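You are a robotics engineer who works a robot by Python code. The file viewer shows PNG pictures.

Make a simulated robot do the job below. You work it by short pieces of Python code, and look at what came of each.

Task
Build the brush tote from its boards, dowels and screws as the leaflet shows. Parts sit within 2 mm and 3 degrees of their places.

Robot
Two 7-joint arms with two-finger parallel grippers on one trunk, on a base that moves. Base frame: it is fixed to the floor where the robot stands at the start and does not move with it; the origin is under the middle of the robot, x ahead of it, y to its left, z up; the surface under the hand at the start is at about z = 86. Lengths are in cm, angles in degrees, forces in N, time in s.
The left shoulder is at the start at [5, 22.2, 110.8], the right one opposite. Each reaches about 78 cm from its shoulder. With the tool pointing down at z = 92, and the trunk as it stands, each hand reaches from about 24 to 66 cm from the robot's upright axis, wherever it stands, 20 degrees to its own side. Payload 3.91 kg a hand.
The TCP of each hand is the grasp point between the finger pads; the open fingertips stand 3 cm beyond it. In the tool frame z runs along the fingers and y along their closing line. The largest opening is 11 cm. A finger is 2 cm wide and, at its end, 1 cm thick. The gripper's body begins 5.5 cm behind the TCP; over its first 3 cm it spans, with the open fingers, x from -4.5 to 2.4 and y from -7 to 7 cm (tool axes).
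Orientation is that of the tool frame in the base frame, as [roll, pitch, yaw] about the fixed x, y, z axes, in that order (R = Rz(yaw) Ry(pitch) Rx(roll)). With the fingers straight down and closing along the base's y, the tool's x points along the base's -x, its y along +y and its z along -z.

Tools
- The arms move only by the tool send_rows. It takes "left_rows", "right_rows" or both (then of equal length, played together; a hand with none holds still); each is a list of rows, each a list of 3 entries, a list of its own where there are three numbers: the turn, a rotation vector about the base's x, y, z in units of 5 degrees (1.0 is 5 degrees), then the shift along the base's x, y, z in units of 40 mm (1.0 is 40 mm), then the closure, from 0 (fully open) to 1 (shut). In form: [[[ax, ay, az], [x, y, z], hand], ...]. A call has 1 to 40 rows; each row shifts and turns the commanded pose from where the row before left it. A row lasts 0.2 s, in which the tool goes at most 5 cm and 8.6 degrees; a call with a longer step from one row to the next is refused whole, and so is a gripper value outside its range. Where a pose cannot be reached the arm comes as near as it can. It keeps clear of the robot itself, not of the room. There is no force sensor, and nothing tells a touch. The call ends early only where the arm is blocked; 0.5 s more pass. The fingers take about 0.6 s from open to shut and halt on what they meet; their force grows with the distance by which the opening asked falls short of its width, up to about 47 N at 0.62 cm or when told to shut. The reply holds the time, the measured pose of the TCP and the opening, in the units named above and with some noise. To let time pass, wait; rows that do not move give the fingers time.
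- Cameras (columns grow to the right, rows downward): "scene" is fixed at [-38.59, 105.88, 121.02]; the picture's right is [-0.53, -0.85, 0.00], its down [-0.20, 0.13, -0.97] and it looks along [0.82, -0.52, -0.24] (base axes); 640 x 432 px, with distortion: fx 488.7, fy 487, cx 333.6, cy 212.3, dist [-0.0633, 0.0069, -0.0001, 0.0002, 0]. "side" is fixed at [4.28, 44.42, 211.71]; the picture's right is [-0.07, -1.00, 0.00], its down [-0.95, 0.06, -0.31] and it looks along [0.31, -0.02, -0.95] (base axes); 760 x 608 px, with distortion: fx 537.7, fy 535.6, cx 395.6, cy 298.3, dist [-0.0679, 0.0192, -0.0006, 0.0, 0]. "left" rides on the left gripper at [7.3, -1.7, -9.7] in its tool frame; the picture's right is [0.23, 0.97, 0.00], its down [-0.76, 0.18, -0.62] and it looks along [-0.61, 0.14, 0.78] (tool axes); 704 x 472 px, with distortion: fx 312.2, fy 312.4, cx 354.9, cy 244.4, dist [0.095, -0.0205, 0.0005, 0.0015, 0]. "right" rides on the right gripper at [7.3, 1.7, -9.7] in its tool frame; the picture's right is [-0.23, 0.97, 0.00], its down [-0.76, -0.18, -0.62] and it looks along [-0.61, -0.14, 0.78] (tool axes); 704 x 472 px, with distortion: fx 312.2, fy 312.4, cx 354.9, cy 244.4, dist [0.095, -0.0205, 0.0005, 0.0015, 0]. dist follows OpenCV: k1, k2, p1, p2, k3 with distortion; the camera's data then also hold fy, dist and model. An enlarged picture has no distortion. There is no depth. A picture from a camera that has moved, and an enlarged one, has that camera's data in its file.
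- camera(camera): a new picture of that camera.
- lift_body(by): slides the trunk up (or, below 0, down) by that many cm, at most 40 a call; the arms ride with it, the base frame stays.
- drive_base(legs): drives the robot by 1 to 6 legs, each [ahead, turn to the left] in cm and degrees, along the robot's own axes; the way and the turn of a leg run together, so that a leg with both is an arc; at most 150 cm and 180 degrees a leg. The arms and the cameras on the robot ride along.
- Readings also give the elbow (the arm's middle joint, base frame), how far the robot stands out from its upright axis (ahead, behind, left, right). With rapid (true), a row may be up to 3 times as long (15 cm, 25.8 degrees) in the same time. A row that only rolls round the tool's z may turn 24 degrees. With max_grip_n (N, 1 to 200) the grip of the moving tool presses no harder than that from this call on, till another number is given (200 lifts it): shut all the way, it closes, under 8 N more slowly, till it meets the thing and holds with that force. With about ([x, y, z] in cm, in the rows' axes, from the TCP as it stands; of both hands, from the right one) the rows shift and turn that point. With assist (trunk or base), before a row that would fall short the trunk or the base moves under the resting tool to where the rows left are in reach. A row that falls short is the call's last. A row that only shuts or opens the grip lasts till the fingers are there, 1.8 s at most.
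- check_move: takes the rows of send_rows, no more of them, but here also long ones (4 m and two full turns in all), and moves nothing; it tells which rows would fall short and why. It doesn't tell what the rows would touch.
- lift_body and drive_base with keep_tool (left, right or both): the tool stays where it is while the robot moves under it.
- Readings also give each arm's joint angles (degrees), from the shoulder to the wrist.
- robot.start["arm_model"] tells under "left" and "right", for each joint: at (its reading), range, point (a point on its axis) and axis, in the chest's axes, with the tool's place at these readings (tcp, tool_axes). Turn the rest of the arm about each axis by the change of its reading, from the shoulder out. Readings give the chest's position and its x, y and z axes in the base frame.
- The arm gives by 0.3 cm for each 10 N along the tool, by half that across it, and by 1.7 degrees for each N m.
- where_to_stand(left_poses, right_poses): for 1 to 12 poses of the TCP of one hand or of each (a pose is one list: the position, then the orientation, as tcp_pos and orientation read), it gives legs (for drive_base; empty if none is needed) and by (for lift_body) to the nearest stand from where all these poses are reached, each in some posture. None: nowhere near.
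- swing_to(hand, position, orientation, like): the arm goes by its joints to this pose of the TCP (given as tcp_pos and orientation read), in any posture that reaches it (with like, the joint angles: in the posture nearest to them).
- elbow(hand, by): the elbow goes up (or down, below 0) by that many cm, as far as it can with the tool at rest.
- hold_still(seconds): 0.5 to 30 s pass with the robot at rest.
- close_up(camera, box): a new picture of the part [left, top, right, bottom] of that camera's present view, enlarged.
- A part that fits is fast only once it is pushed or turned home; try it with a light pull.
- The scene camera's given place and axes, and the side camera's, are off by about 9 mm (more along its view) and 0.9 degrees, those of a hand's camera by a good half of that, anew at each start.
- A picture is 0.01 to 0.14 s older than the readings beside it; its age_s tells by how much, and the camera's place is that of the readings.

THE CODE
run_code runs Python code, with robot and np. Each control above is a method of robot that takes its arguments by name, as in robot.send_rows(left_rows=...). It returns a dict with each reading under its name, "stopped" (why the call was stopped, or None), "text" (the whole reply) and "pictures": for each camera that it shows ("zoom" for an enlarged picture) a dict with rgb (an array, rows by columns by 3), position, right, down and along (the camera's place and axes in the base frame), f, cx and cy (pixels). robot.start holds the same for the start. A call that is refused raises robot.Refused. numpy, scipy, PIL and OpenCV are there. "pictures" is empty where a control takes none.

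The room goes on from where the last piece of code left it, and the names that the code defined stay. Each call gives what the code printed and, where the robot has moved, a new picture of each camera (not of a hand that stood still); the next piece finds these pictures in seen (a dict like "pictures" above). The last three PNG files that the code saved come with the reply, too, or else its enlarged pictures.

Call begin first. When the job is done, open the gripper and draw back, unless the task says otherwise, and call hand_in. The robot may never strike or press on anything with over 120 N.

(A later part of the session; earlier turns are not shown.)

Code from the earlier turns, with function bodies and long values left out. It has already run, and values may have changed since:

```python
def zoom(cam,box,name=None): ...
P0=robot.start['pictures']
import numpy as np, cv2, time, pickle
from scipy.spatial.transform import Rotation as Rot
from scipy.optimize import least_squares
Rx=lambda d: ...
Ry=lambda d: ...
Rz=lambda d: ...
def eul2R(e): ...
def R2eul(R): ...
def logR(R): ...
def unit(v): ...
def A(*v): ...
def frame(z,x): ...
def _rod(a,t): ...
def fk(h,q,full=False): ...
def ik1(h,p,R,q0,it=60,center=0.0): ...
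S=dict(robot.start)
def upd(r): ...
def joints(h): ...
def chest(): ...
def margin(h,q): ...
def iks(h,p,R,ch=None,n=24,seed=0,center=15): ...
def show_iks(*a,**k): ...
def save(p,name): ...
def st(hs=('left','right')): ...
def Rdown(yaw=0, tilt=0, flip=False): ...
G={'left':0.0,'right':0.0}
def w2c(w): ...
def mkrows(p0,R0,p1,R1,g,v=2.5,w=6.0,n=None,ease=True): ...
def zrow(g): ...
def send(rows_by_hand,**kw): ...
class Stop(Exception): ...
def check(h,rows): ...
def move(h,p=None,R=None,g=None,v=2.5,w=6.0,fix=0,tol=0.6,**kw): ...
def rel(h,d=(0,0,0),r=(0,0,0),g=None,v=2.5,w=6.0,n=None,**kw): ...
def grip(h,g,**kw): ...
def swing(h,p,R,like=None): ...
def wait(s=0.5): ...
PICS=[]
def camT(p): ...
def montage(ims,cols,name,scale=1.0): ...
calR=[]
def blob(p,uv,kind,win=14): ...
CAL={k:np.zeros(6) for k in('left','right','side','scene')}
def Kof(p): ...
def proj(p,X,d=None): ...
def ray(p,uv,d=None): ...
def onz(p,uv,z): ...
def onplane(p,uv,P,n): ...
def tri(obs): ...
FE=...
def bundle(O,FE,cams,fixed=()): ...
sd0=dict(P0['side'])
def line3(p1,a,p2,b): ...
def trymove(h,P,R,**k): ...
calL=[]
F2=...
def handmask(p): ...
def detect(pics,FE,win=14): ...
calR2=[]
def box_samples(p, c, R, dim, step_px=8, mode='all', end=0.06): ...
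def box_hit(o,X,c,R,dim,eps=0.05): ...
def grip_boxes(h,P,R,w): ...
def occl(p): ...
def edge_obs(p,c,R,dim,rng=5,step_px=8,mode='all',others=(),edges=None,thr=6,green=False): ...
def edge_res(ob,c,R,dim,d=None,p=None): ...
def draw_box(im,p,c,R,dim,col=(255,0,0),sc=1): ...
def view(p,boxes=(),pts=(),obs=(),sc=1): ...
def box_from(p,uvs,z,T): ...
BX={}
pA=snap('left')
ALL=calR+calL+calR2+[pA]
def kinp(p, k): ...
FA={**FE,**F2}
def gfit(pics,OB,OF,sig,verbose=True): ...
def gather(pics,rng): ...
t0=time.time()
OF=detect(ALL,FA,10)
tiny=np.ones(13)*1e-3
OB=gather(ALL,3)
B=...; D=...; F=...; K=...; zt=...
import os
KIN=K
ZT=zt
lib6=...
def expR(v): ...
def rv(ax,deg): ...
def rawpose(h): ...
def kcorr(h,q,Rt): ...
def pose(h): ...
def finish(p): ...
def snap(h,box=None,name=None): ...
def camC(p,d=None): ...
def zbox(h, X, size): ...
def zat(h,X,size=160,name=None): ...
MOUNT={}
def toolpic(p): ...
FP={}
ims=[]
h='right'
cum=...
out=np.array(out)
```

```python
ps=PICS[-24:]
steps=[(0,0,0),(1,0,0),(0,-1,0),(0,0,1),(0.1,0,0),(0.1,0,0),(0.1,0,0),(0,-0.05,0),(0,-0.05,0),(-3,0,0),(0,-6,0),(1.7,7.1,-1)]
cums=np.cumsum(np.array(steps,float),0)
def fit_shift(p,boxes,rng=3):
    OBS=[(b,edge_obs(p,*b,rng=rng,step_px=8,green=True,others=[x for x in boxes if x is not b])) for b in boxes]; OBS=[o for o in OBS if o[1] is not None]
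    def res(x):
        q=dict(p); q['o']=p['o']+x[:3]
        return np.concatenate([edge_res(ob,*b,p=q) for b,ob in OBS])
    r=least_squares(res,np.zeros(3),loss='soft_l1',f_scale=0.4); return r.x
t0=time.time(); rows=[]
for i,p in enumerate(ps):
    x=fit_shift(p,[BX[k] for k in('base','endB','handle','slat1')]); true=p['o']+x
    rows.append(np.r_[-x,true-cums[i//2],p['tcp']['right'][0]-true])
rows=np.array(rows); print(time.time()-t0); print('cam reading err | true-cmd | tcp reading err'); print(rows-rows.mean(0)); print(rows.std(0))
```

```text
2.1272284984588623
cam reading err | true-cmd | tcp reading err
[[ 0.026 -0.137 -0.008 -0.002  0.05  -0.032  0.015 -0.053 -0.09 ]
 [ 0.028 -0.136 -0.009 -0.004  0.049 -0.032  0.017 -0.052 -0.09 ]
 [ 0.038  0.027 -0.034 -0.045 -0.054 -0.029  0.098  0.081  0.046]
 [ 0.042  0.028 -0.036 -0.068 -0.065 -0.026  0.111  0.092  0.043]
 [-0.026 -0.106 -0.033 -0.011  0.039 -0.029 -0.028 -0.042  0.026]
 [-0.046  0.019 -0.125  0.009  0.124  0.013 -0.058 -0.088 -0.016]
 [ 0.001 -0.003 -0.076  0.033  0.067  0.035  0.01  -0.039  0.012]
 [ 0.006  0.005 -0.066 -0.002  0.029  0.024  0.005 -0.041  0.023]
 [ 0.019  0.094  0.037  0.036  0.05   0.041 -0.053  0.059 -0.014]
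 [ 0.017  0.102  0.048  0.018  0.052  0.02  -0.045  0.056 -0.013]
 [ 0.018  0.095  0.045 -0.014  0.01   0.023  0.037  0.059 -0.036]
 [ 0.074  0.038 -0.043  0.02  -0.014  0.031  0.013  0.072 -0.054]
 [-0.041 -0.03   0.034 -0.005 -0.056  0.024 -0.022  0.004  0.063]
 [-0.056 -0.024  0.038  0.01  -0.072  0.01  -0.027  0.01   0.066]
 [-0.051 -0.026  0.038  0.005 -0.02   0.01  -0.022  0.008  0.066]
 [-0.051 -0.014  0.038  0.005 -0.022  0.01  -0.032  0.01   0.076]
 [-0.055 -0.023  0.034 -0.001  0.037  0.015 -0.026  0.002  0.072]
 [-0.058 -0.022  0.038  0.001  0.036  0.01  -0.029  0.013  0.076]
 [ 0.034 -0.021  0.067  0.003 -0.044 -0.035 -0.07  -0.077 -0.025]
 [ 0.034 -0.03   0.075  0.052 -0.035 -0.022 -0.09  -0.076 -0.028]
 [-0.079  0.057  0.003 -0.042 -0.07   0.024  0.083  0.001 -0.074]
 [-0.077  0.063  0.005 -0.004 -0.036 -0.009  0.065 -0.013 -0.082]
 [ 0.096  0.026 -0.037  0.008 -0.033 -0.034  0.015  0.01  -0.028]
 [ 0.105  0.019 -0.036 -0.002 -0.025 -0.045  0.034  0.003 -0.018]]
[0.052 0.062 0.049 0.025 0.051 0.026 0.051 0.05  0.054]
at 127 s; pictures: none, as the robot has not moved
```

```python
lib7 = r'''
EST={'left':None,'right':None}; CMD={}
def upd(r):
    for k,v in r.items():
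        if k!='pictures': S[k]=v
    EST['left']=EST['right']=None
    return r
def rpose(h):
    P,Rt=rawpose(h); dP,dR=kcorr(h,joints(h),Rt); return P+dP,dR@Rt
def pose(h): return EST[h] if EST[h] is not None else rpose(h)
def snap(h,box=None,name=None):
    r=robot.camera(camera=h) if box is None else robot.close_up(camera=h,box=[int(round(b)) for b in box])
    p=dict(r['pictures'][h if box is None else 'zoom']); p['cam']=h; p['box']=box; hs=('left','right')
    p['raw']={k:rawpose(k) for k in hs}; p['q']={k:joints(k) for k in hs}; p['w']={k:S[k+'_grip_width'] for k in hs}
    p['id']=len(PICS); PICS.append(p); finish(p)
    if h in hs:
        if EST[h] is None:
            mo,mR=MOUNT[h]; R1=p['R']@mR.T; P1=p['o']-R1@mo; P2,R2=rpose(h)
            EST[h]=((P1+P2)/2,expR(0.35*logR(R2@R1.T))@R1)
        P,Rt=EST[h]; p['o']=P+Rt@MOUNT[h][0]; p['R']=Rt@MOUNT[h][1]
    p['tcp']={k:pose(k) for k in hs}
    if name: save(p,name)
    return p
def send(rows_by_hand,**kw):
    n=max(len(r) for r in rows_by_hand.values())
    rb={h:r+[zrow(r[-1][2])]*(n-len(r)) for h,r in rows_by_hand.items()}
    for i in range(0,n,40):
        r=upd(robot.send_rows(**{h+'_rows':x[i:i+40] for h,x in rb.items()},**kw))
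        if r['stopped']:
            print('STOPPED:',r['stopped']); break
    return r
def fakepic(h):
    P,Rt=pose(h); p=dict(P0[h]); p['cam']=h
    if h in MOUNT: p['o']=P+Rt@MOUNT[h][0]; p['R']=Rt@MOUNT[h][1]
    return p
def zbox(h,X,size):
    p=fakepic(h) if h in MOUNT else finish(dict(P0[h],cam=h)); uv=proj(p,X).mean(0); H,W=p['rgb'].shape[:2]; sx=size/2; sy=sx*H/W
    u=np.clip(uv[0],sx,W-sx); v=np.clip(uv[1],sy,H-sy); return [u-sx,v-sy,u+sx,v+sy]
def zbox(h,X,size):
    p=fakepic(h) if h in MOUNT else finish(dict(P0[h],cam=h)); uv=proj(p,X).mean(0); H,W=p['rgb'].shape[:2]; sx=size/2; sy=sx*H/W
    u=np.clip(uv[0],sx,W-sx); v=np.clip(uv[1],sy,H-sy); return [u-sx,v-sy,u+sx,v+sy]
'''
open('lib7.py','w').write(lib7); exec(lib7)
E=np.r_[onz(PICS[-1] if False else calR[-1],[(0,92),(250,57),(500,22)],ZT),onz(calR2[0],[(0,73),(250,38)],ZT),onz(pA,[(668,16)],ZT),onz(calL[3],[(183,0),(173,175)],ZT)]
print(E); c=np.polyfit(E[:,1],E[:,0],1); print(c,np.degrees(np.arctan(-c[0])),E[:,0]-np.polyval(c,E[:,1]))
zat('left',BX['base'][0]+BX['base'][1]@A(-14,0,0),260,'a.png')
zat('left',BX['handle'][0]+BX['handle'][1]@A(-14,0,0),118,'b.png')
zat('left',A(35,96,87.7),118,'c.png');
```

```text
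[[ 35.562 -41.205  86.201]
 [ 33.347 -15.014  86.201]
 [ 32.451   7.281  86.201]
 [ 32.11    0.674  86.201]
 [ 30.086  25.165  86.201]
 [ 23.835 102.464  86.201]
 [ 27.812  56.338  86.201]
 [ 29.307  43.545  86.201]]
[-0.081 32.374] 4.618712755444543 [-0.141 -0.24   0.665 -0.209 -0.255 -0.261 -0.011  0.451]
at 127 s; pictures: a.png, b.png, c.png
```

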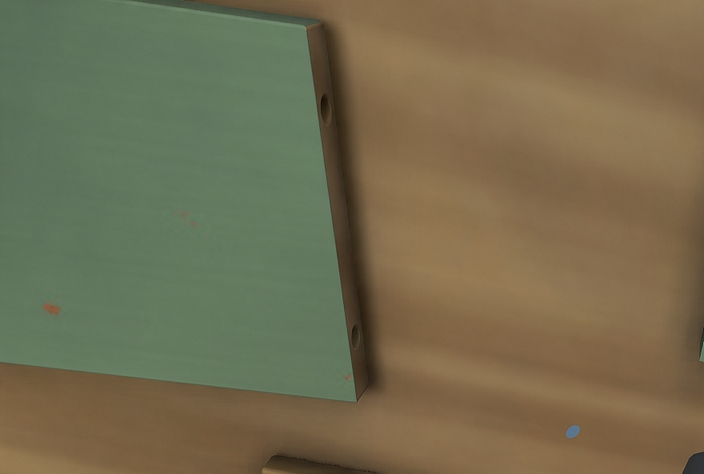

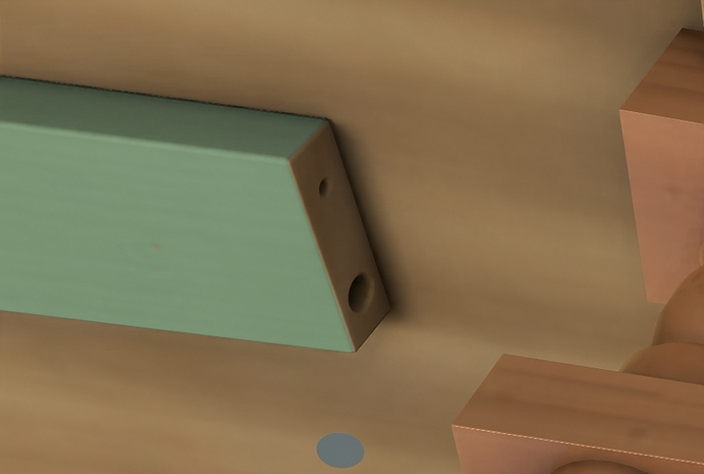

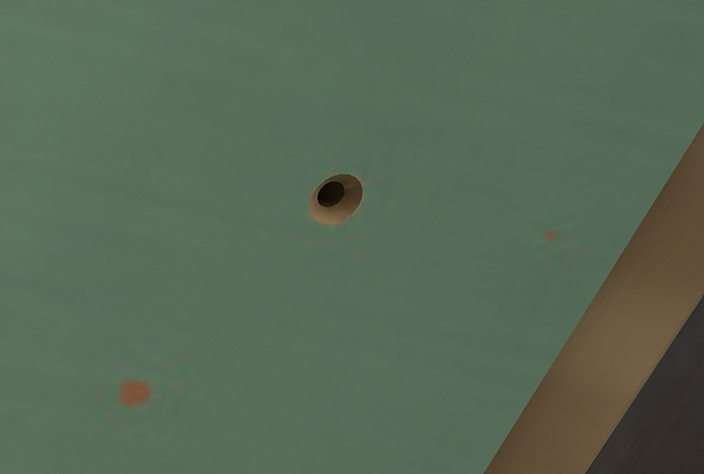

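```python
BO=A(28.95,40,0); BR=Rz(4.6); EU,EV,EZ=BR[:,0],BR[:,1],BR[:,2]
def W(u,v,z): return BO+BR@A(u,v,z)
def Wi(X): return (np.array(X)-BO)@BR
def Wd(u,v,z): return BR@A(u,v,z)
def Fr(z,x): return frame(Wd(*z),Wd(*x))
def RD(yaw=0,tilt=0,flip=False): return Rdown(4.6+yaw,tilt,flip)
def st(hs=('left','right')):
    for h in ([hs] if isinstance(hs,str) else hs):
        p,R=pose(h); print(h,'uvz',Wi(p).round(2),'z',(BR.T@R[:,2]).round(3),'x',(BR.T@R[:,0]).round(3),'w',S[h+'_grip_width'],'q',joints(h).round(0),'elb',Wi(S[h+'_elbow']).round(0))
def pbox(b,n=''): print(n,'c',Wi(b[0]).round(2),'X',(BR.T@b[1][:,0]).round(3),'Y',(BR.T@b[1][:,1]).round(3),'Z',(BR.T@b[1][:,2]).round(3),b[2].round(2))
def show_iks(*a,**k):
    o=iks(*a,**k)
    for mg,q,el in o[:4]: print('   margin %.0f'%mg,q.round(0),'elbow',Wi(el).round(0))
    if not o: print('   none')
    return o
for k,b in BX.items(): pbox(b,k)
print(Wi(chest()[0]))
t0=time.time()
for cu,cz in((-29.1,110.5),(-45,110.5)):
    for xs in(1,-1):
        print(cu,cz,xs); show_iks('left',W(-3,12.3,86.95),Fr((1,0,0),(0,xs,0)),ch=(W(cu,0,cz),BR),n=10)
print(time.time()-t0)
```

```text
base c [16.11 12.3  86.92] X [ 0.092 -0.996  0.   ] Y [0.996 0.092 0.   ] Z [0. 0. 1.] [27.97 12.98  1.44]
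handle c [34.9   0.09 86.9 ] X [ 0.052 -0.999  0.   ] Y [0.999 0.052 0.   ] Z [0. 0. 1.] [27.88  5.47  1.4 ]
endB c [ 10.   -34.3   86.93] X [-0.002 -1.     0.   ] Y [ 1.    -0.002  0.   ] Z [0. 0. 1.] [20.06 13.04  1.46]
div c [  6.67 -59.55  86.9 ] X [ 0.039 -0.999  0.   ] Y [0.999 0.039 0.   ] Z [0. 0. 1.] [12.52  6.39  1.4 ]
slat2 c [ 18.33 -67.33  86.71] X [-0.04  -0.999  0.   ] Y [ 0.999 -0.04   0.   ] Z [0. 0. 1.] [31.18  9.05  1.02]
slat1 c [ 23.21 -29.85  86.71] X [-0.01 -1.    0.  ] Y [ 1.   -0.01  0.  ] Z [0. 0. 1.] [31.25  9.06  1.01]
endA c [10.01 49.95 86.92] X [-0.001 -1.     0.   ] Y [ 1.    -0.001  0.   ] Z [0. 0. 1.] [20.03 13.04  1.45]
[-29.083   0.133 110.5  ]
-29.1 110.5 1
   margin 8 [-33.  32. -52. 136. -97. -58.  -2.] elbow [-37.  37.  88.]
   margin 8 [-10.  42. -75. 136. -89. -79.  -3.] elbow [-28.  41.  87.]
   margin 3 [ -63.  -10.  -21.  136.    3.   15. -116.] elbow [-49.  16.  96.]
-29.1 110.5 -1
   margin 8 [-13.  41. -72. 136.  90.  76.  -3.] elbow [-29.  40.  87.]
   margin 8 [ -58.    1.  -26.  136. -136.  -21. -154.] elbow [-48.  22.  93.]
   margin 5 [-61.  -5. -23. 136.  25.  17.  43.] elbow [-49.  19.  94.]
   margin 5 [158. 142. 118. 136.  87.  68.  -3.] elbow [-33.  39.  87.]
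-45 110.5 1
   margin 21 [ 30.  41. -82. 123. -55. -80.   3.] elbow [-28.  40.  90.]
   margin 21 [-15.  12. -29. 123. -66. -35. -26.] elbow [-46.  27.  82.]
   margin 8 [  55.   39. -110.  123.  134.   96. -164.] elbow [-20.  40.  96.]
   margin 8 [-26. -15. -13. 124. -30. -10. -80.] elbow [-51.  14.  84.]
-45 110.5 -1
   margin 21 [ 16.  38. -66. 123. 120.  70.  -3.] elbow [-33.  39.  87.]
   margin 18 [-23.  -5. -19. 123. -58. -18. 135.] elbow [-50.  19.  82.]
   margin 11 [  61.   38. -115.  123.  -43.  -99. -161.] elbow [-19.  39.  98.]
2.6072731018066406
at 127 s; pictures: none, as the robot has not moved
```

```python
print('gallery',Wi(onz(sd0,[(142,294),(171,291),(267,276),(295,272),(297,262)],87)).round(1))
move('right',W(14,-35,108),RD(0,0),g=0,v=4,w=8)
b=BX['base']; Rb=RD(5.3,0); Pb=b[0]+b[1]@A(0,6.5+1.0+0.8,0)
move('left',A(Pb[0],Pb[1],104),Rb,g=0.05,v=4,w=8)
move('left',A(Pb[0],Pb[1],92),Rb,v=3)
move('left',A(Pb[0],Pb[1],89.7),Rb,v=1); st('left')
```

```text
Traceback (most recent call last):
  File "code26", line 2, in <module>
    print('gallery',Wi(onz(sd0,[(142,294),(171,291),(267,276),(295,272),(297,262)],87)).round(1))
                       ~~~^^^^^^^^^^^^^^^^^^^^^^^^^^^^^^^^^^^^^^^^^^^^^^^^^^^^^^^^^^^^
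KeyError: 'o'
at 127 s; pictures: none, as the robot has not moved
```

```python
finish(sd0)
print('gallery',Wi(onz(sd0,[(142,294),(171,291),(267,276),(295,272),(297,262)],87)).round(1))
move('right',W(14,-35,108),RD(0,0),g=0,v=4,w=8)
b=BX['base']; Rb=RD(5.3,0); Pb=b[0]+b[1]@A(0,6.5+1.0+0.8,0)
move('left',A(Pb[0],Pb[1],104),Rb,g=0.05,v=4,w=8)
move('left',A(Pb[0],Pb[1],92),Rb,v=3)
move('left',A(Pb[0],Pb[1],89.7),Rb,v=1); st('left')
```

```text
gallery [[26.2 62.6 87. ]
 [25.9 55.3 87. ]
 [26.4 31.2 87. ]
 [26.4 24.2 87. ]
 [29.  23.5 87. ]]
left uvz [24.48 13.11 89.73] z [-0.003  0.002 -1.   ] x [-0.996 -0.088  0.002] w 10.49 q [ 104.   21. -118.   73.  110.  -73.   50.] elb [  4.  31. 117.]
at 135 s; pictures: scene, right, left, side
```

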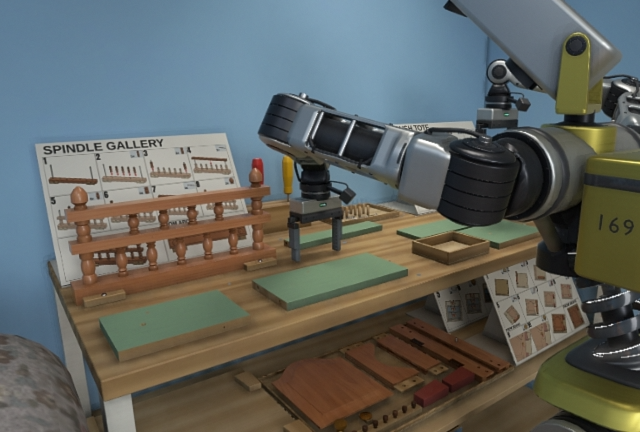

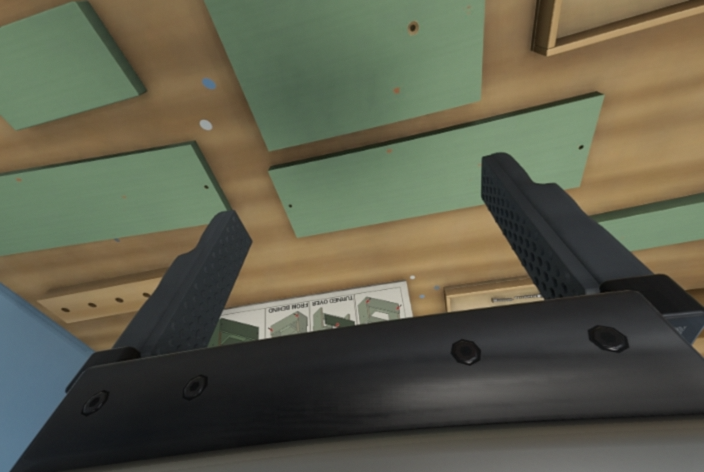

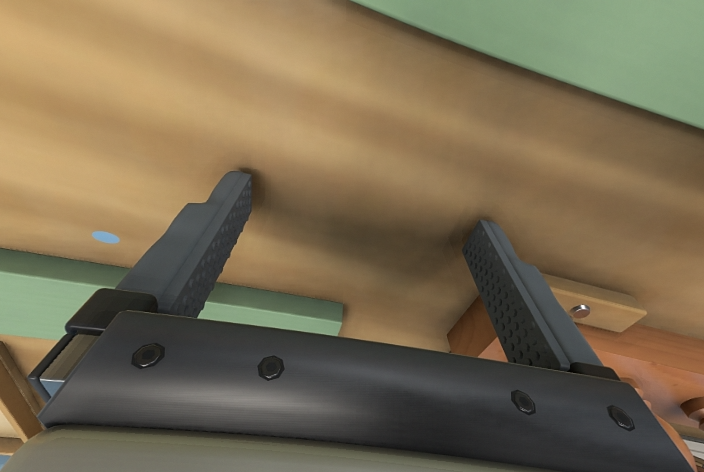

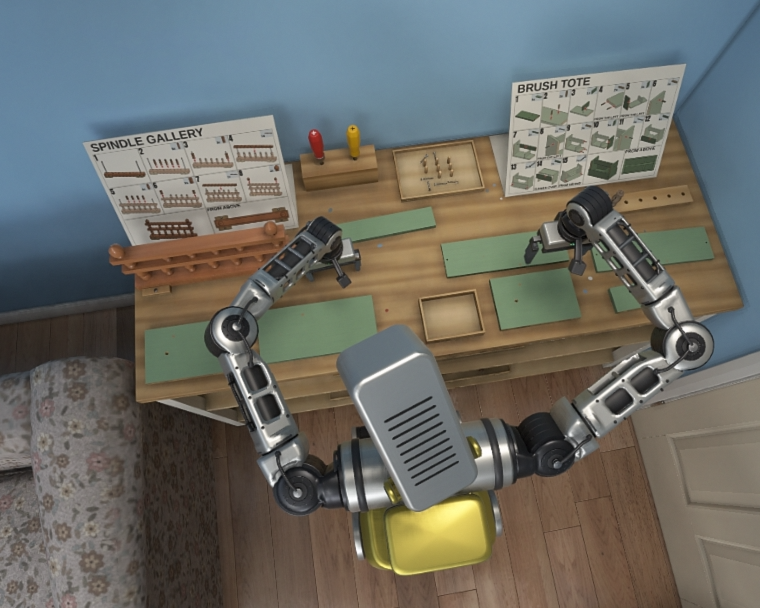

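```python
lib8 = r'''
def fit_box(pics,b,dof='xyw',rngs=(10,5,3),others=(),step=8,green=True,dims=False,axes=None,edges=None,prior=0.02,quiet=False):
    c,R,dim=[np.array(x,float) for x in b]; Ax=np.eye(3) if axes is None else axes
    idx={'x':0,'y':1,'z':2,'r':3,'p':4,'w':5}; I=[idx[k] for k in dof]
    for rng in rngs:
        OBS=[edge_obs(p,c,R,dim,rng=int(round(rng*max(1,p['f']/330)**0.8)),step_px=step,green=green,others=others,edges=edges) for p in pics]; OBS=[o for o in OBS if o is not None]
        if not OBS: print('no edges'); return [c,R,dim],[]
        def un(x):
            y=np.zeros(6); y[I]=x[:len(I)]
            return c+Ax@y[:3],expR(Ax@y[3:])@R,dim+(x[len(I):] if dims else 0)
        def res(x):
            B=un(x); return np.concatenate([edge_res(ob,*B)/max(1,ob['p']['f']/330)**0.6 for ob in OBS]+[x*prior])
        r=least_squares(res,np.zeros(len(I)+3*dims),loss='soft_l1',f_scale=0.4,max_nfev=25); c,R,dim=un(r.x)
    e=abs(r.fun[:-len(r.x)])
    if not quiet: print('  fit n=%d med %.2f px, inl %.2f'%(len(e),np.median(e),(e<1).mean()))
    return [c,R,dim],OBS
'''
open('lib8.py','w').write(lib8); exec(lib8)
move('left',W(22,14,104),RD(0,-10),v=3)
move('left',W(14,24,106),RD(0,-20),v=3); wait()
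pl=snap('left',name='a.png'); pr=snap('right')
save(view(pl,BX.values()),'a.png'); save(view(pr,BX.values()),'b.png')
```

```text
at 139 s; pictures: scene, left, side, a.png, b.png
```

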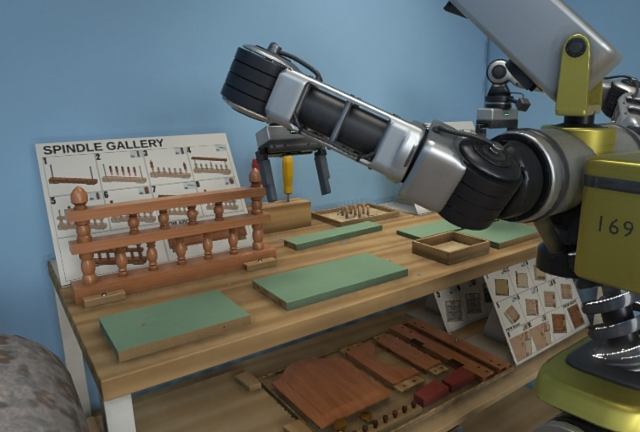

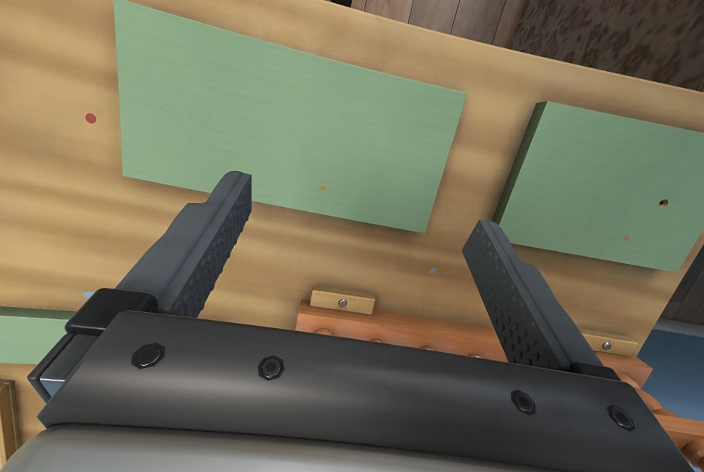

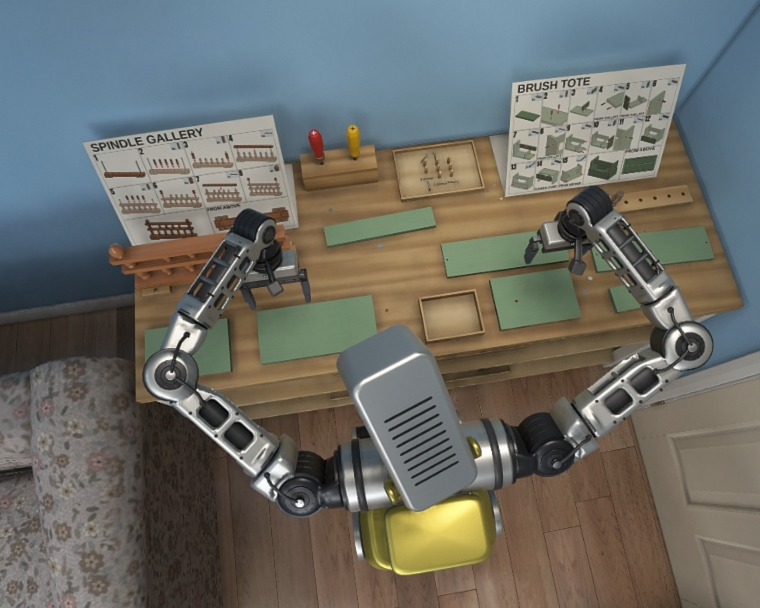

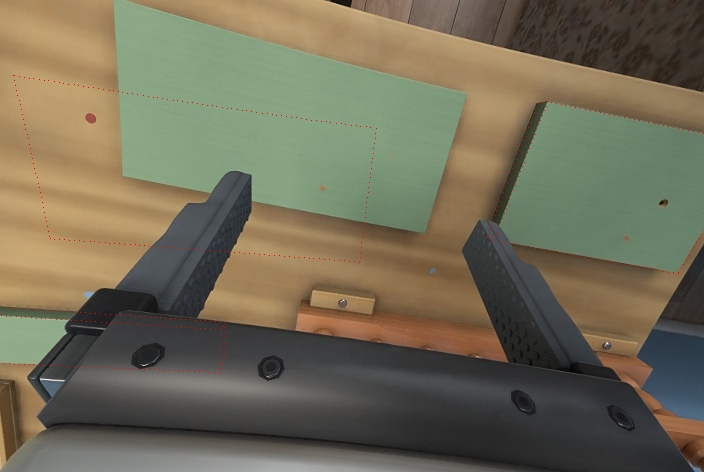

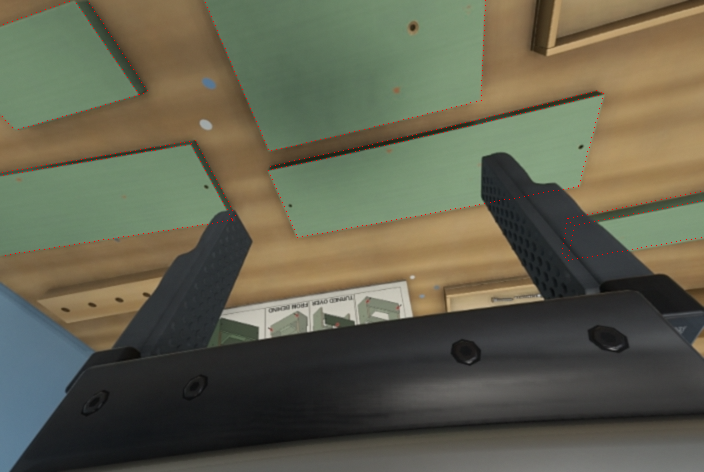

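```python
b=box_from(pl,[(466,94),(114,-2),(123,175),(425,232)],87.65,1.45); b[2]=A(28,13,1.45)
b,_=fit_box([pl],b); BX['base']=b; pbox(b)
yaw=R2eul(b[1])[2]+90-4.6; print(yaw)
Rb=RD(yaw,0); Pb=b[0]+b[1]@A(0,6.5+1.0+0.8,0)
move('left',A(Pb[0],Pb[1],97),Rb,g=0.05,v=3,w=8)
p=snap('left'); b2,_=fit_box([p],b); pbox(b2)
if np.linalg.norm(b2[0]-b[0])<0.4:
    move('left',A(Pb[0],Pb[1],89.7),Rb,v=2); st('left')
```

```text
fit n=107 med 0.08 px, inl 1.00
 c [10.57 18.79 86.93] X [-0.003 -1.     0.   ] Y [ 1.    -0.003  0.   ] Z [0. 0. 1.] [28.   13.    1.45]
-0.17724718550433316
  fit n=86 med 0.08 px, inl 1.00
 c [10.68 18.84 86.93] X [-0.004 -1.     0.   ] Y [ 1.    -0.004  0.   ] Z [0. 0. 1.] [28.   13.    1.45]
left uvz [18.73 18.73 89.78] z [-0.004 -0.003 -1.   ] x [-1.     0.007  0.004] w 10.49 q [ 109.   36. -120.   93.  105.  -71.   50.] elb [  0.  39. 118.]
at 142 s; pictures: scene, left, side
```

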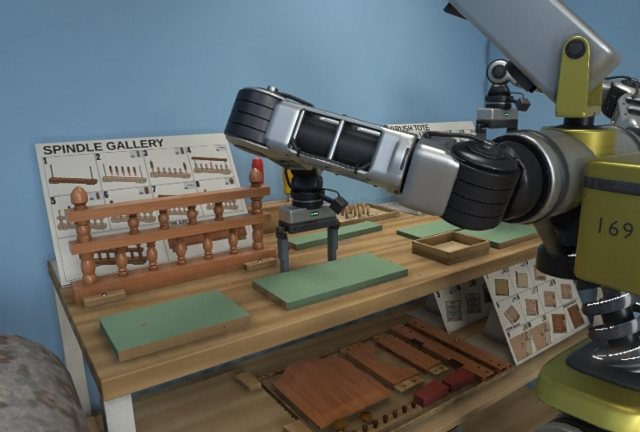

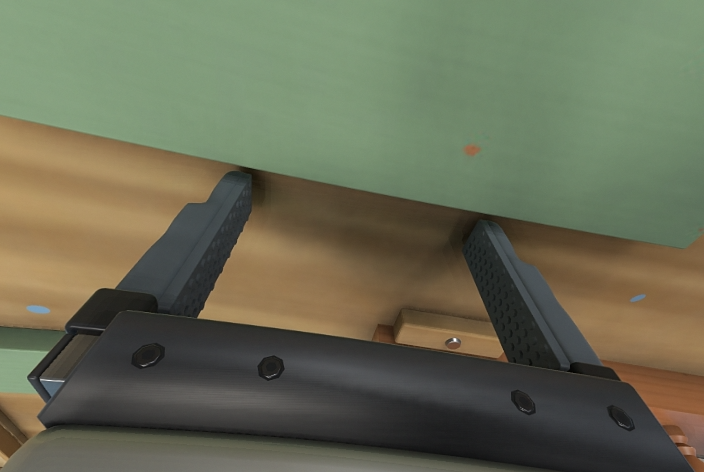

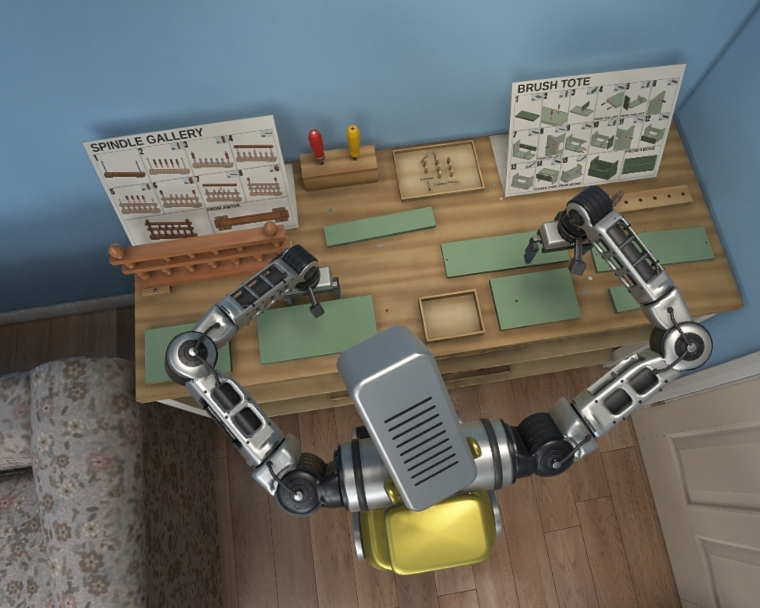

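```python
move('left',W(9.6,18.75,89.7),RD(0,0),v=1.0)
move('left',W(10.5,18.75,92),v=1.5)
move('left',W(8,22,104),RD(0,-20),v=3); wait()
p=snap('left'); b=[W(2.1,18.8,86.93),Rz(4.6-90),A(28,13,1.45)]; b,ob=fit_box([p],b); pbox(b); BX['base']=b
save(view(p,BX.values()),'a.png')
```

```text
fit n=99 med 0.16 px, inl 0.95
 c [ 2.23 18.72 86.93] X [ 0.004 -1.     0.   ] Y [1.    0.004 0.   ] Z [0. 0. 1.] [28.   13.    1.45]
at 147 s; pictures: scene, left, side, a.png
```

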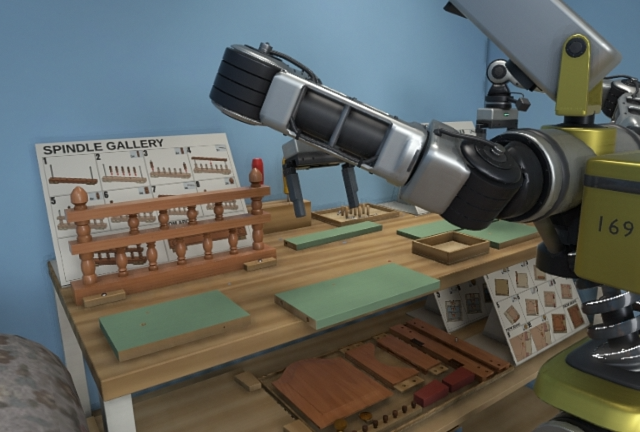

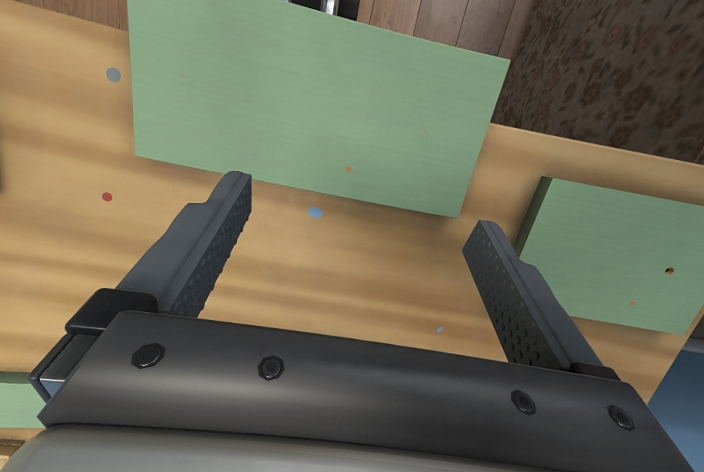

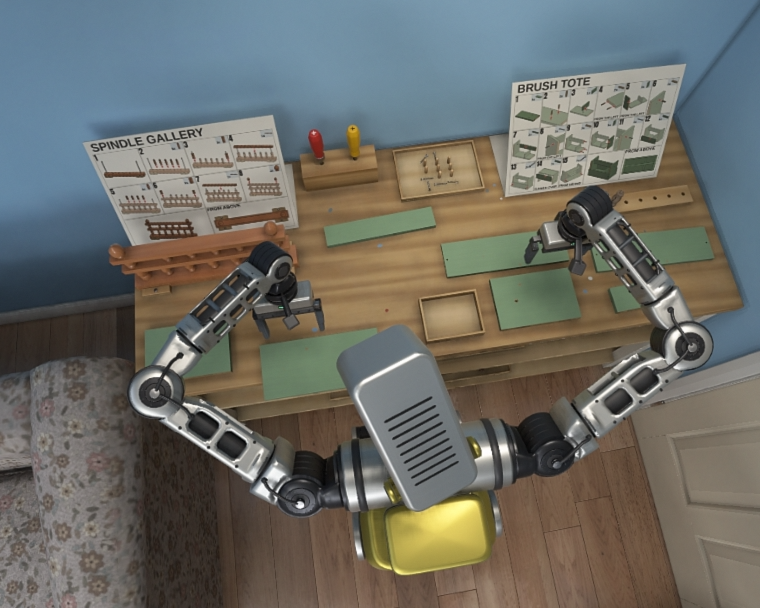

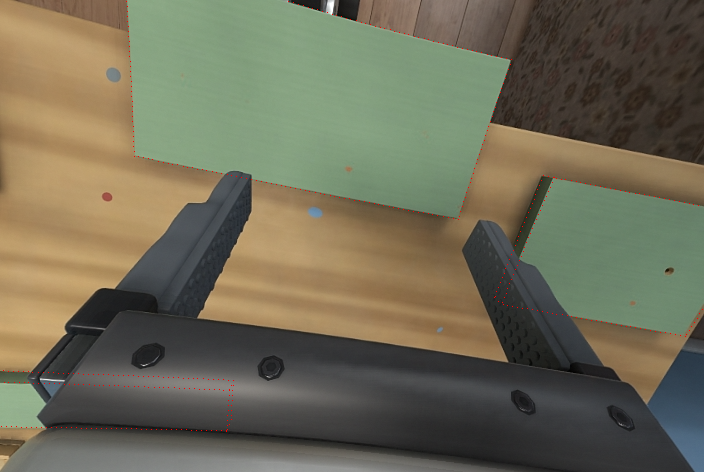

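```python
def pull_to_edge(h,key,u_end=2.1,gw=0.05):
    b=BX[key]; Pb=b[0]+b[1]@A(0,b[2][1]/2+1.8,0); yaw=R2eul(b[1])[2]+90-4.6
    move(h,A(Pb[0],Pb[1],104),RD(yaw,0),g=gw,v=4,w=8)
    move(h,A(Pb[0],Pb[1],96),v=3)
    p=snap(h); b2,_=fit_box([p],b); pbox(b2)
    assert np.linalg.norm(b2[0]-b[0])<0.4
    move(h,A(Pb[0],Pb[1],89.7),v=2); v=Wi(b[0])[1]
    p=snap(h); save(view(p,[b]),'a.png'); b3,ob=fit_box([p],b); 
    assert ob and np.linalg.norm(b3[0]-b[0])<0.5
    u=u_end+b[2][1]/2+0.9
    move(h,W(u,v,89.7),RD(0,0),v=1.0); move(h,W(u+1,v,92),v=1.5); move(h,W(8,v,103),RD(0,-20),v=3); wait()
    p=snap(h); b,_=fit_box([p],[W(u_end,v,b[0][2]),Rz(4.6-90),b[2]]); pbox(b); BX[key]=b; save(view(p,BX.values()),'b.png')
BX['endA'][2]=A(20,13,1.45)
pull_to_edge('left','endA')
```

```text
fit n=76 med 0.11 px, inl 0.87
 c [10.06 49.9  86.92] X [-0.001 -1.     0.   ] Y [ 1.    -0.001  0.   ] Z [0. 0. 1.] [20.   13.    1.45]
  fit n=93 med 0.07 px, inl 1.00
  fit n=89 med 0.39 px, inl 0.82
 c [ 2.07 49.85 86.92] X [ 0.001 -1.     0.   ] Y [1.    0.001 0.   ] Z [0. 0. 1.] [20.   13.    1.45]
at 157 s; pictures: scene, left, side, a.png, b.png
```

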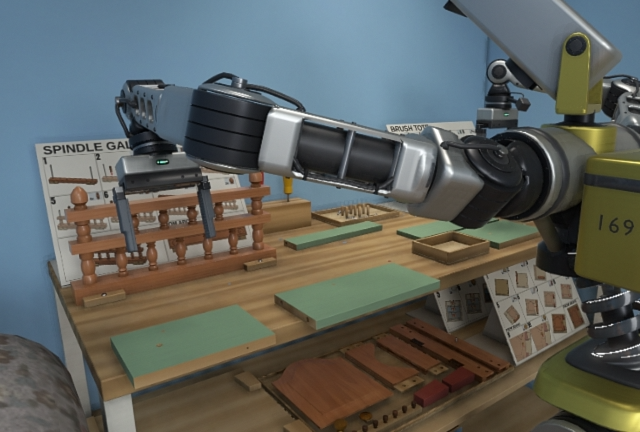

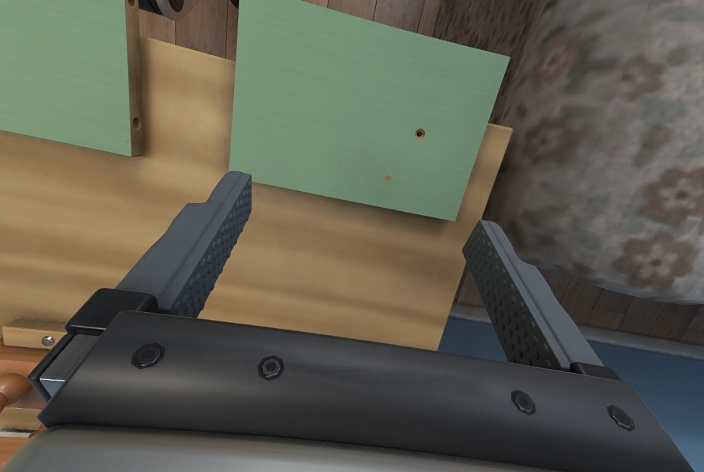

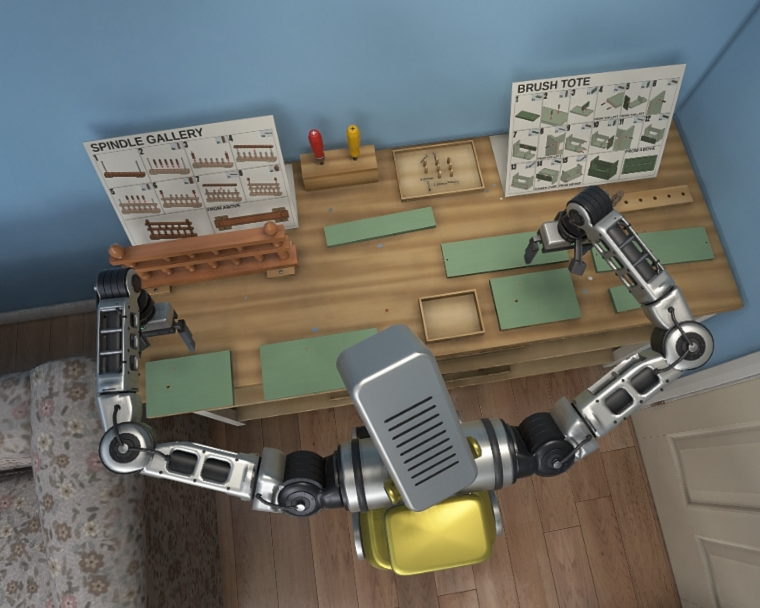

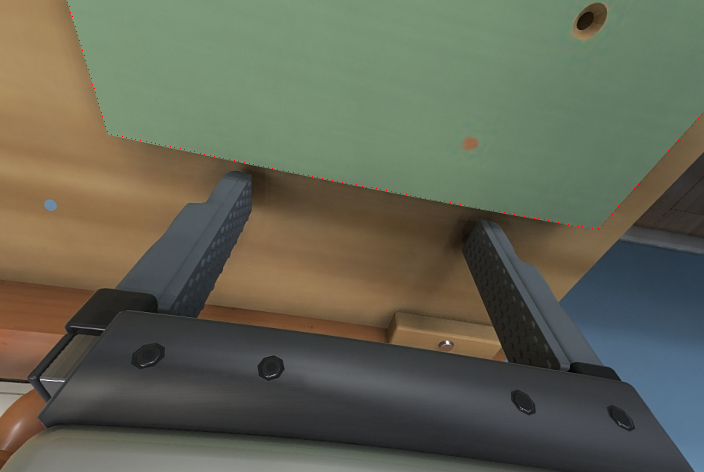

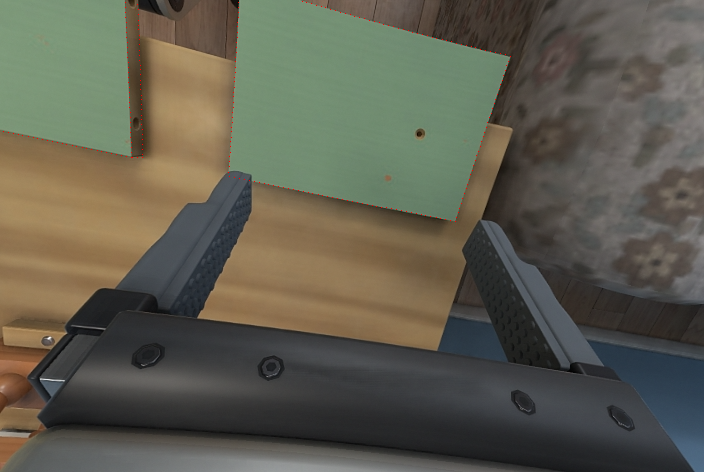

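```python
move('left',W(2,48,108),RD(0,0),v=3,w=8)
move('left',W(-8,50,108),RD(90,10),v=3,w=8)
trymove('left',W(-18,54,106),RD(165,20),v=3,w=8); st('left')
```

```text
t: 157.8
left_tcp_pos: [29.04, 88.42, 106.5]
left_orientation: [-180.0, -5.7, -175.5]
left_grip_width: 10.49
left_joint angles: [167.4, 81.5, -146.3, 95.5, 102.0, -115.3, 11.4]
left_elbow: [3.85, 89.6, 114.91]
left hand out of reach, approached as far as the arm can: row 3 (row 3: joint 1, 3, 6 at its end (1 is at the shoulder); short by 1.0 cm and 2.0 degrees)
right_tcp_pos: [45.58, 6.41, 107.98]
right_orientation: [180.0, 0.0, -175.1]
right_grip_width: 10.98
right_joint angles: [130.7, 60.4, -113.2, 92.3, 109.7, -102.1, 29.4]
right_elbow: [21.46, -7.79, 120.29]
left joints allow a turn about the tool's z of: [180.0, -160.0]
trunk travel left (down, up): [-34.7, 13.6]
robot x, y, heading: [-0.29, 37.58, 4.3]
stands out: [47.8, 29.3, 57.1, 53.9]
chest position: [-0.05, 37.82, 110.32]
chest axes: [[0.9971, 0.0767, -0.0002], [-0.0767, 0.9971, 0.0], [0.0002, 0.0, 1.0]]
Traceback (most recent call last):
  File "code32", line 2, in <module>
    move('left',W(2,48,108),RD(0,0),v=3,w=8)
    ~~~~^^^^^^^^^^^^^^^^^^^^^^^^^^^^^^^^^^^^
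Stop: move short: 2.44 cm 5.5 deg
at 158 s; pictures: scene, left, side
```

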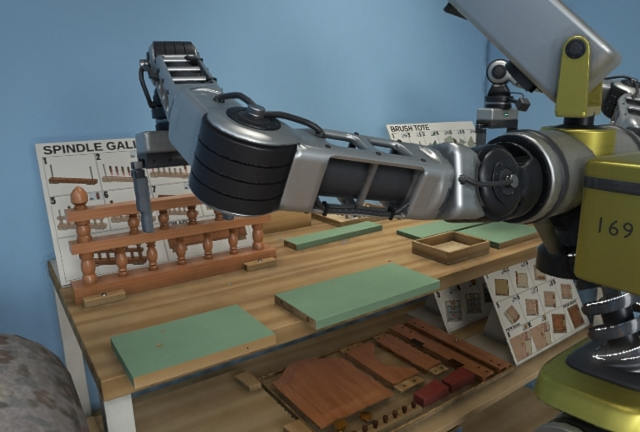

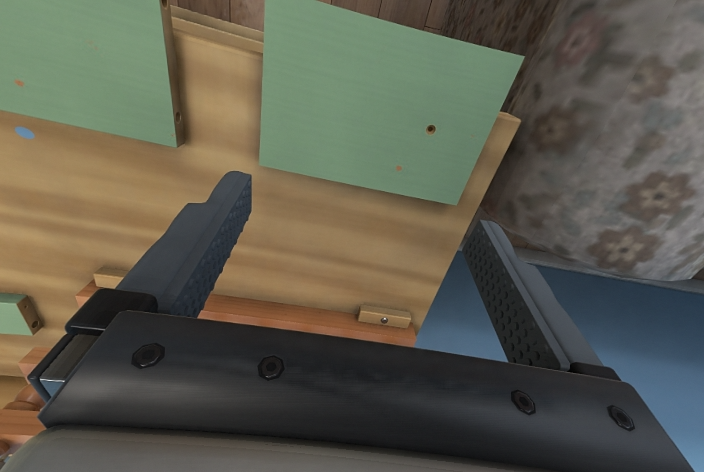

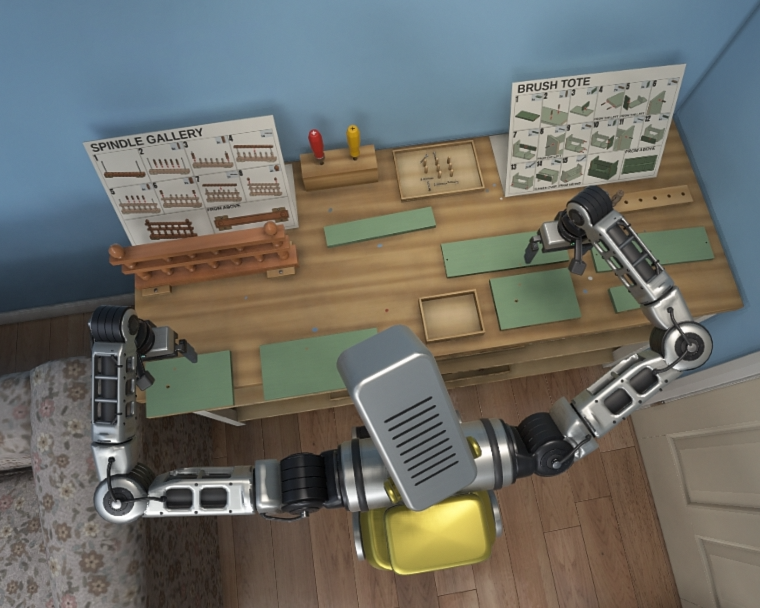

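```python
print('back wall',Wi(onz(sd0,[(676,120),(400,141)],ZT)).round(1))
print('leaflet',Wi(onz(sd0,[(505,196),(653,176),(490,138)],ZT)).round(1))
sc0=finish(dict(P0['scene'],cam='scene'))
for n,a,b_ in [('leaf top L',(513,84),(386,124)),('leaf top R',(686,64),(472,121)),('knob R',(270,229),(256,168)),('knob L',(115,250),(78,187)),('yellow',(353,126),(287,156)),('red',(314,132),(257,159)),('leaf2 R',(274,115),(225,133)),('spindle',(617,194),(493,186))]:
    X,e=tri([(sd0,a),(sc0,b_)]); print(n,Wi(X).round(1),e.round(1))
lib9 = r'''
OBST={'bench':(0,62,-84,64,0,86.2),'boards':(0,40,-84,64,86,87.8),'gallery':(26,35,22,66,86,102),'leaf2':(38,62,22,72,86,108),'leaf':(41,62,-78,-30,86,108),
      'drivers':(46,57,2,24,86,104),'tray':(41,58,-27,-2,86,89.5),'tray2':(3,15,-21,-5,86,89),'spindle':(33,40,-80,-52,86,95),'wall':(62,80,-200,200,0,300),'rwall':(-200,80,-120,-88,0,300)}
def arm_spheres(h,q,ch=None,w=11):
    c,Rc=ch or chest(); p,R,pts,_=fk(h,q,True); sh,el,wr=pts[1],pts[3],pts[5]; L=[]
    for t in(0.33,0.66,1): L.append((sh+t*(el-sh),6.5))
    for t in(0.25,0.5,0.75,1): L.append((el+t*(wr-el),5))
    for y in(-4.5,0,4.5): L.append((p+R@A(-1,y,-8),3.6))
    L.append((p+R@A(0,0,-13),4.5)); L.append((p+R@(MOUNT[h][0]+A(0.6,0,-1)),2.6))
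    for s in(-1,1):
        L.append((p+R@A(0,s*(w/2+.5),2),1.1)); L.append((p+R@A(0,s*(w/2+.7),-2),1.3))
    return Wi(np.array([c+Rc@x for x,_ in L])),np.array([r for _,r in L])
def clear(h,q,ch=None,w=11,skip=()):
    X,r=arm_spheres(h,q,ch,w); best=(99,None,None)
    for k,b in OBST.items():
        if k in skip: continue
        lo=A(b[0],b[2],b[4]); hi=A(b[1],b[3],b[5]); d=np.linalg.norm(np.maximum(np.maximum(lo-X,X-hi),0),axis=1)-r
        if d.min()<best[0]: best=(round(float(d.min()),1),k,int(d.argmin()))
    return best
def jpath(h,q0,q1,n=16):
    return min((clear(h,q0+(q1-q0)*t) for t in np.linspace(0,1,n)),key=lambda x:x[0])
def show_iks(h,p,R,ch=None,**k):
    o=iks(h,p,R,ch=ch,**k)
    for mg,q,el in o[:5]: print('   margin %.0f'%mg,q.round(0),'elbow',Wi(el).round(0),'clear',clear(h,q,ch),'path',jpath(h,joints(h),q) if ch is None else '')
    if not o: print('   none')
    return o
def move(h,p=None,R=None,g=None,v=2.5,w=6.0,tol=0.6,chk=True,**kw):
    p0,R0=pose(h); p=p0 if p is None else np.array(p,float); R=R0 if R is None else R
    rows=mkrows(p0,R0,p,R,G[h] if g is None else g,v,w)
    if chk and (np.linalg.norm(p-p0)>2 or np.linalg.norm(logR(R@R0.T))>5):
        t=check(h,rows if len(rows)<=40 else mkrows(p0,R0,p,R,0,n=30))
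        if 'every row' not in t: raise Stop('not moved: '+t)
    if g is not None: G[h]=g
    r=send({h:rows},**kw)
    p0,R0=pose(h); e=np.linalg.norm(p-p0); er=np.linalg.norm(logR(R@R0.T))
    if r['stopped'] or e>tol or er>4:
        print(r['text']); raise Stop('move short: %.2f cm %.1f deg'%(e,er))
    return r
def drive(legs,**kw):
    r=upd(robot.drive_base(legs=legs,**kw)); print('robot',Wi(chest()[0]).round(1),S['robot x, y, heading'][2]-4.6,r['stopped'])
    if r['stopped']: raise Stop('drive')
def lift(by,**kw):
    r=upd(robot.lift_body(by=float(by),**kw)); print('chest',Wi(chest()[0]).round(1),r['stopped'])
'''
open('lib9.py','w').write(lib9); exec(lib9)
show_iks('left',W(-16,50,102),RD(170,25),n=12)
```

```text
back wall [[ 57.3 -85.7  86.2]
 [ 60.9  -7.3  86.2]]
leaflet [[ 40.1 -32.2  86.2]
 [ 40.6 -73.5  86.2]
 [ 58.4 -31.9  86.2]]
leaf top L [ 52.9 -33.3 112.3] [2. 2.]
leaf top R [ 53.4 -75.7 111.9] [2.5 2.5]
knob R [ 28.3  24.8 106.5] [1.3 1.3]
knob L [ 28.8  58.6 106.4] [1.2 1.2]
yellow [ 52.1   3.5 105.3] [2. 2.]
red [ 51.9  12.7 105.3] [1.9 1.9]
leaf2 R [ 52.8  20.6 112.3] [1.7 1.7]
spindle [ 31.3 -59.7  92.8] [2.4 2.4]
   margin 22 [  94.   -0.   73.  122. -120.  -85.   46.] elbow [  6.  24. 113.] clear (16.4, 'gallery', 2) path (15.6, 'boards', 12)
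   margin 20 [ 131.   -3.   98.  122.   29.   57. -105.] elbow [ -1.  23. 130.] clear (18.1, 'boards', 11) path (15.6, 'boards', 12)
   margin 20 [ 110.   -3.   84.  122.   48.   70. -124.] elbow [  4.  22. 121.] clear (18.1, 'boards', 11) path (15.6, 'boards', 12)
   margin 10 [ 38. 137. -49. 122. -66.  96. -15.] elbow [-35.  44. 127.] clear (18.1, 'boards', 11) path (4.6, 'gallery', 12)
   margin 6 [ 30. 141. -49. 122. 117. -89. 162.] elbow [-34.  42. 130.] clear (18.1, 'boards', 11) path (1.0, 'boards', 12)
at 158 s; pictures: none, as the robot has not moved
```

```python
OBST.update(gallery=(25,35,21,64,86,107),leaf2=(38,62,19,72,86,113),leaf=(40,62,-78,-30,86,113),drivers=(46,57,0,24,86,106))
move('left',W(6,34,104),RD(0,0),v=3,w=8)
move('left',W(4,34,104),RD(-90,0),v=3,w=8)
move('left',W(-2,36,104),RD(-160,12),v=3,w=8); st('left')
```

```text
left uvz [ -1.85  35.84 103.98] z [-0.192 -0.069 -0.979] x [ 0.923  0.327 -0.204] w 10.49 q [ 137.   86. -112.  121.  117. -116. -119.] elb [-21.  52. 113.]
at 165 s; pictures: scene, left, side
```

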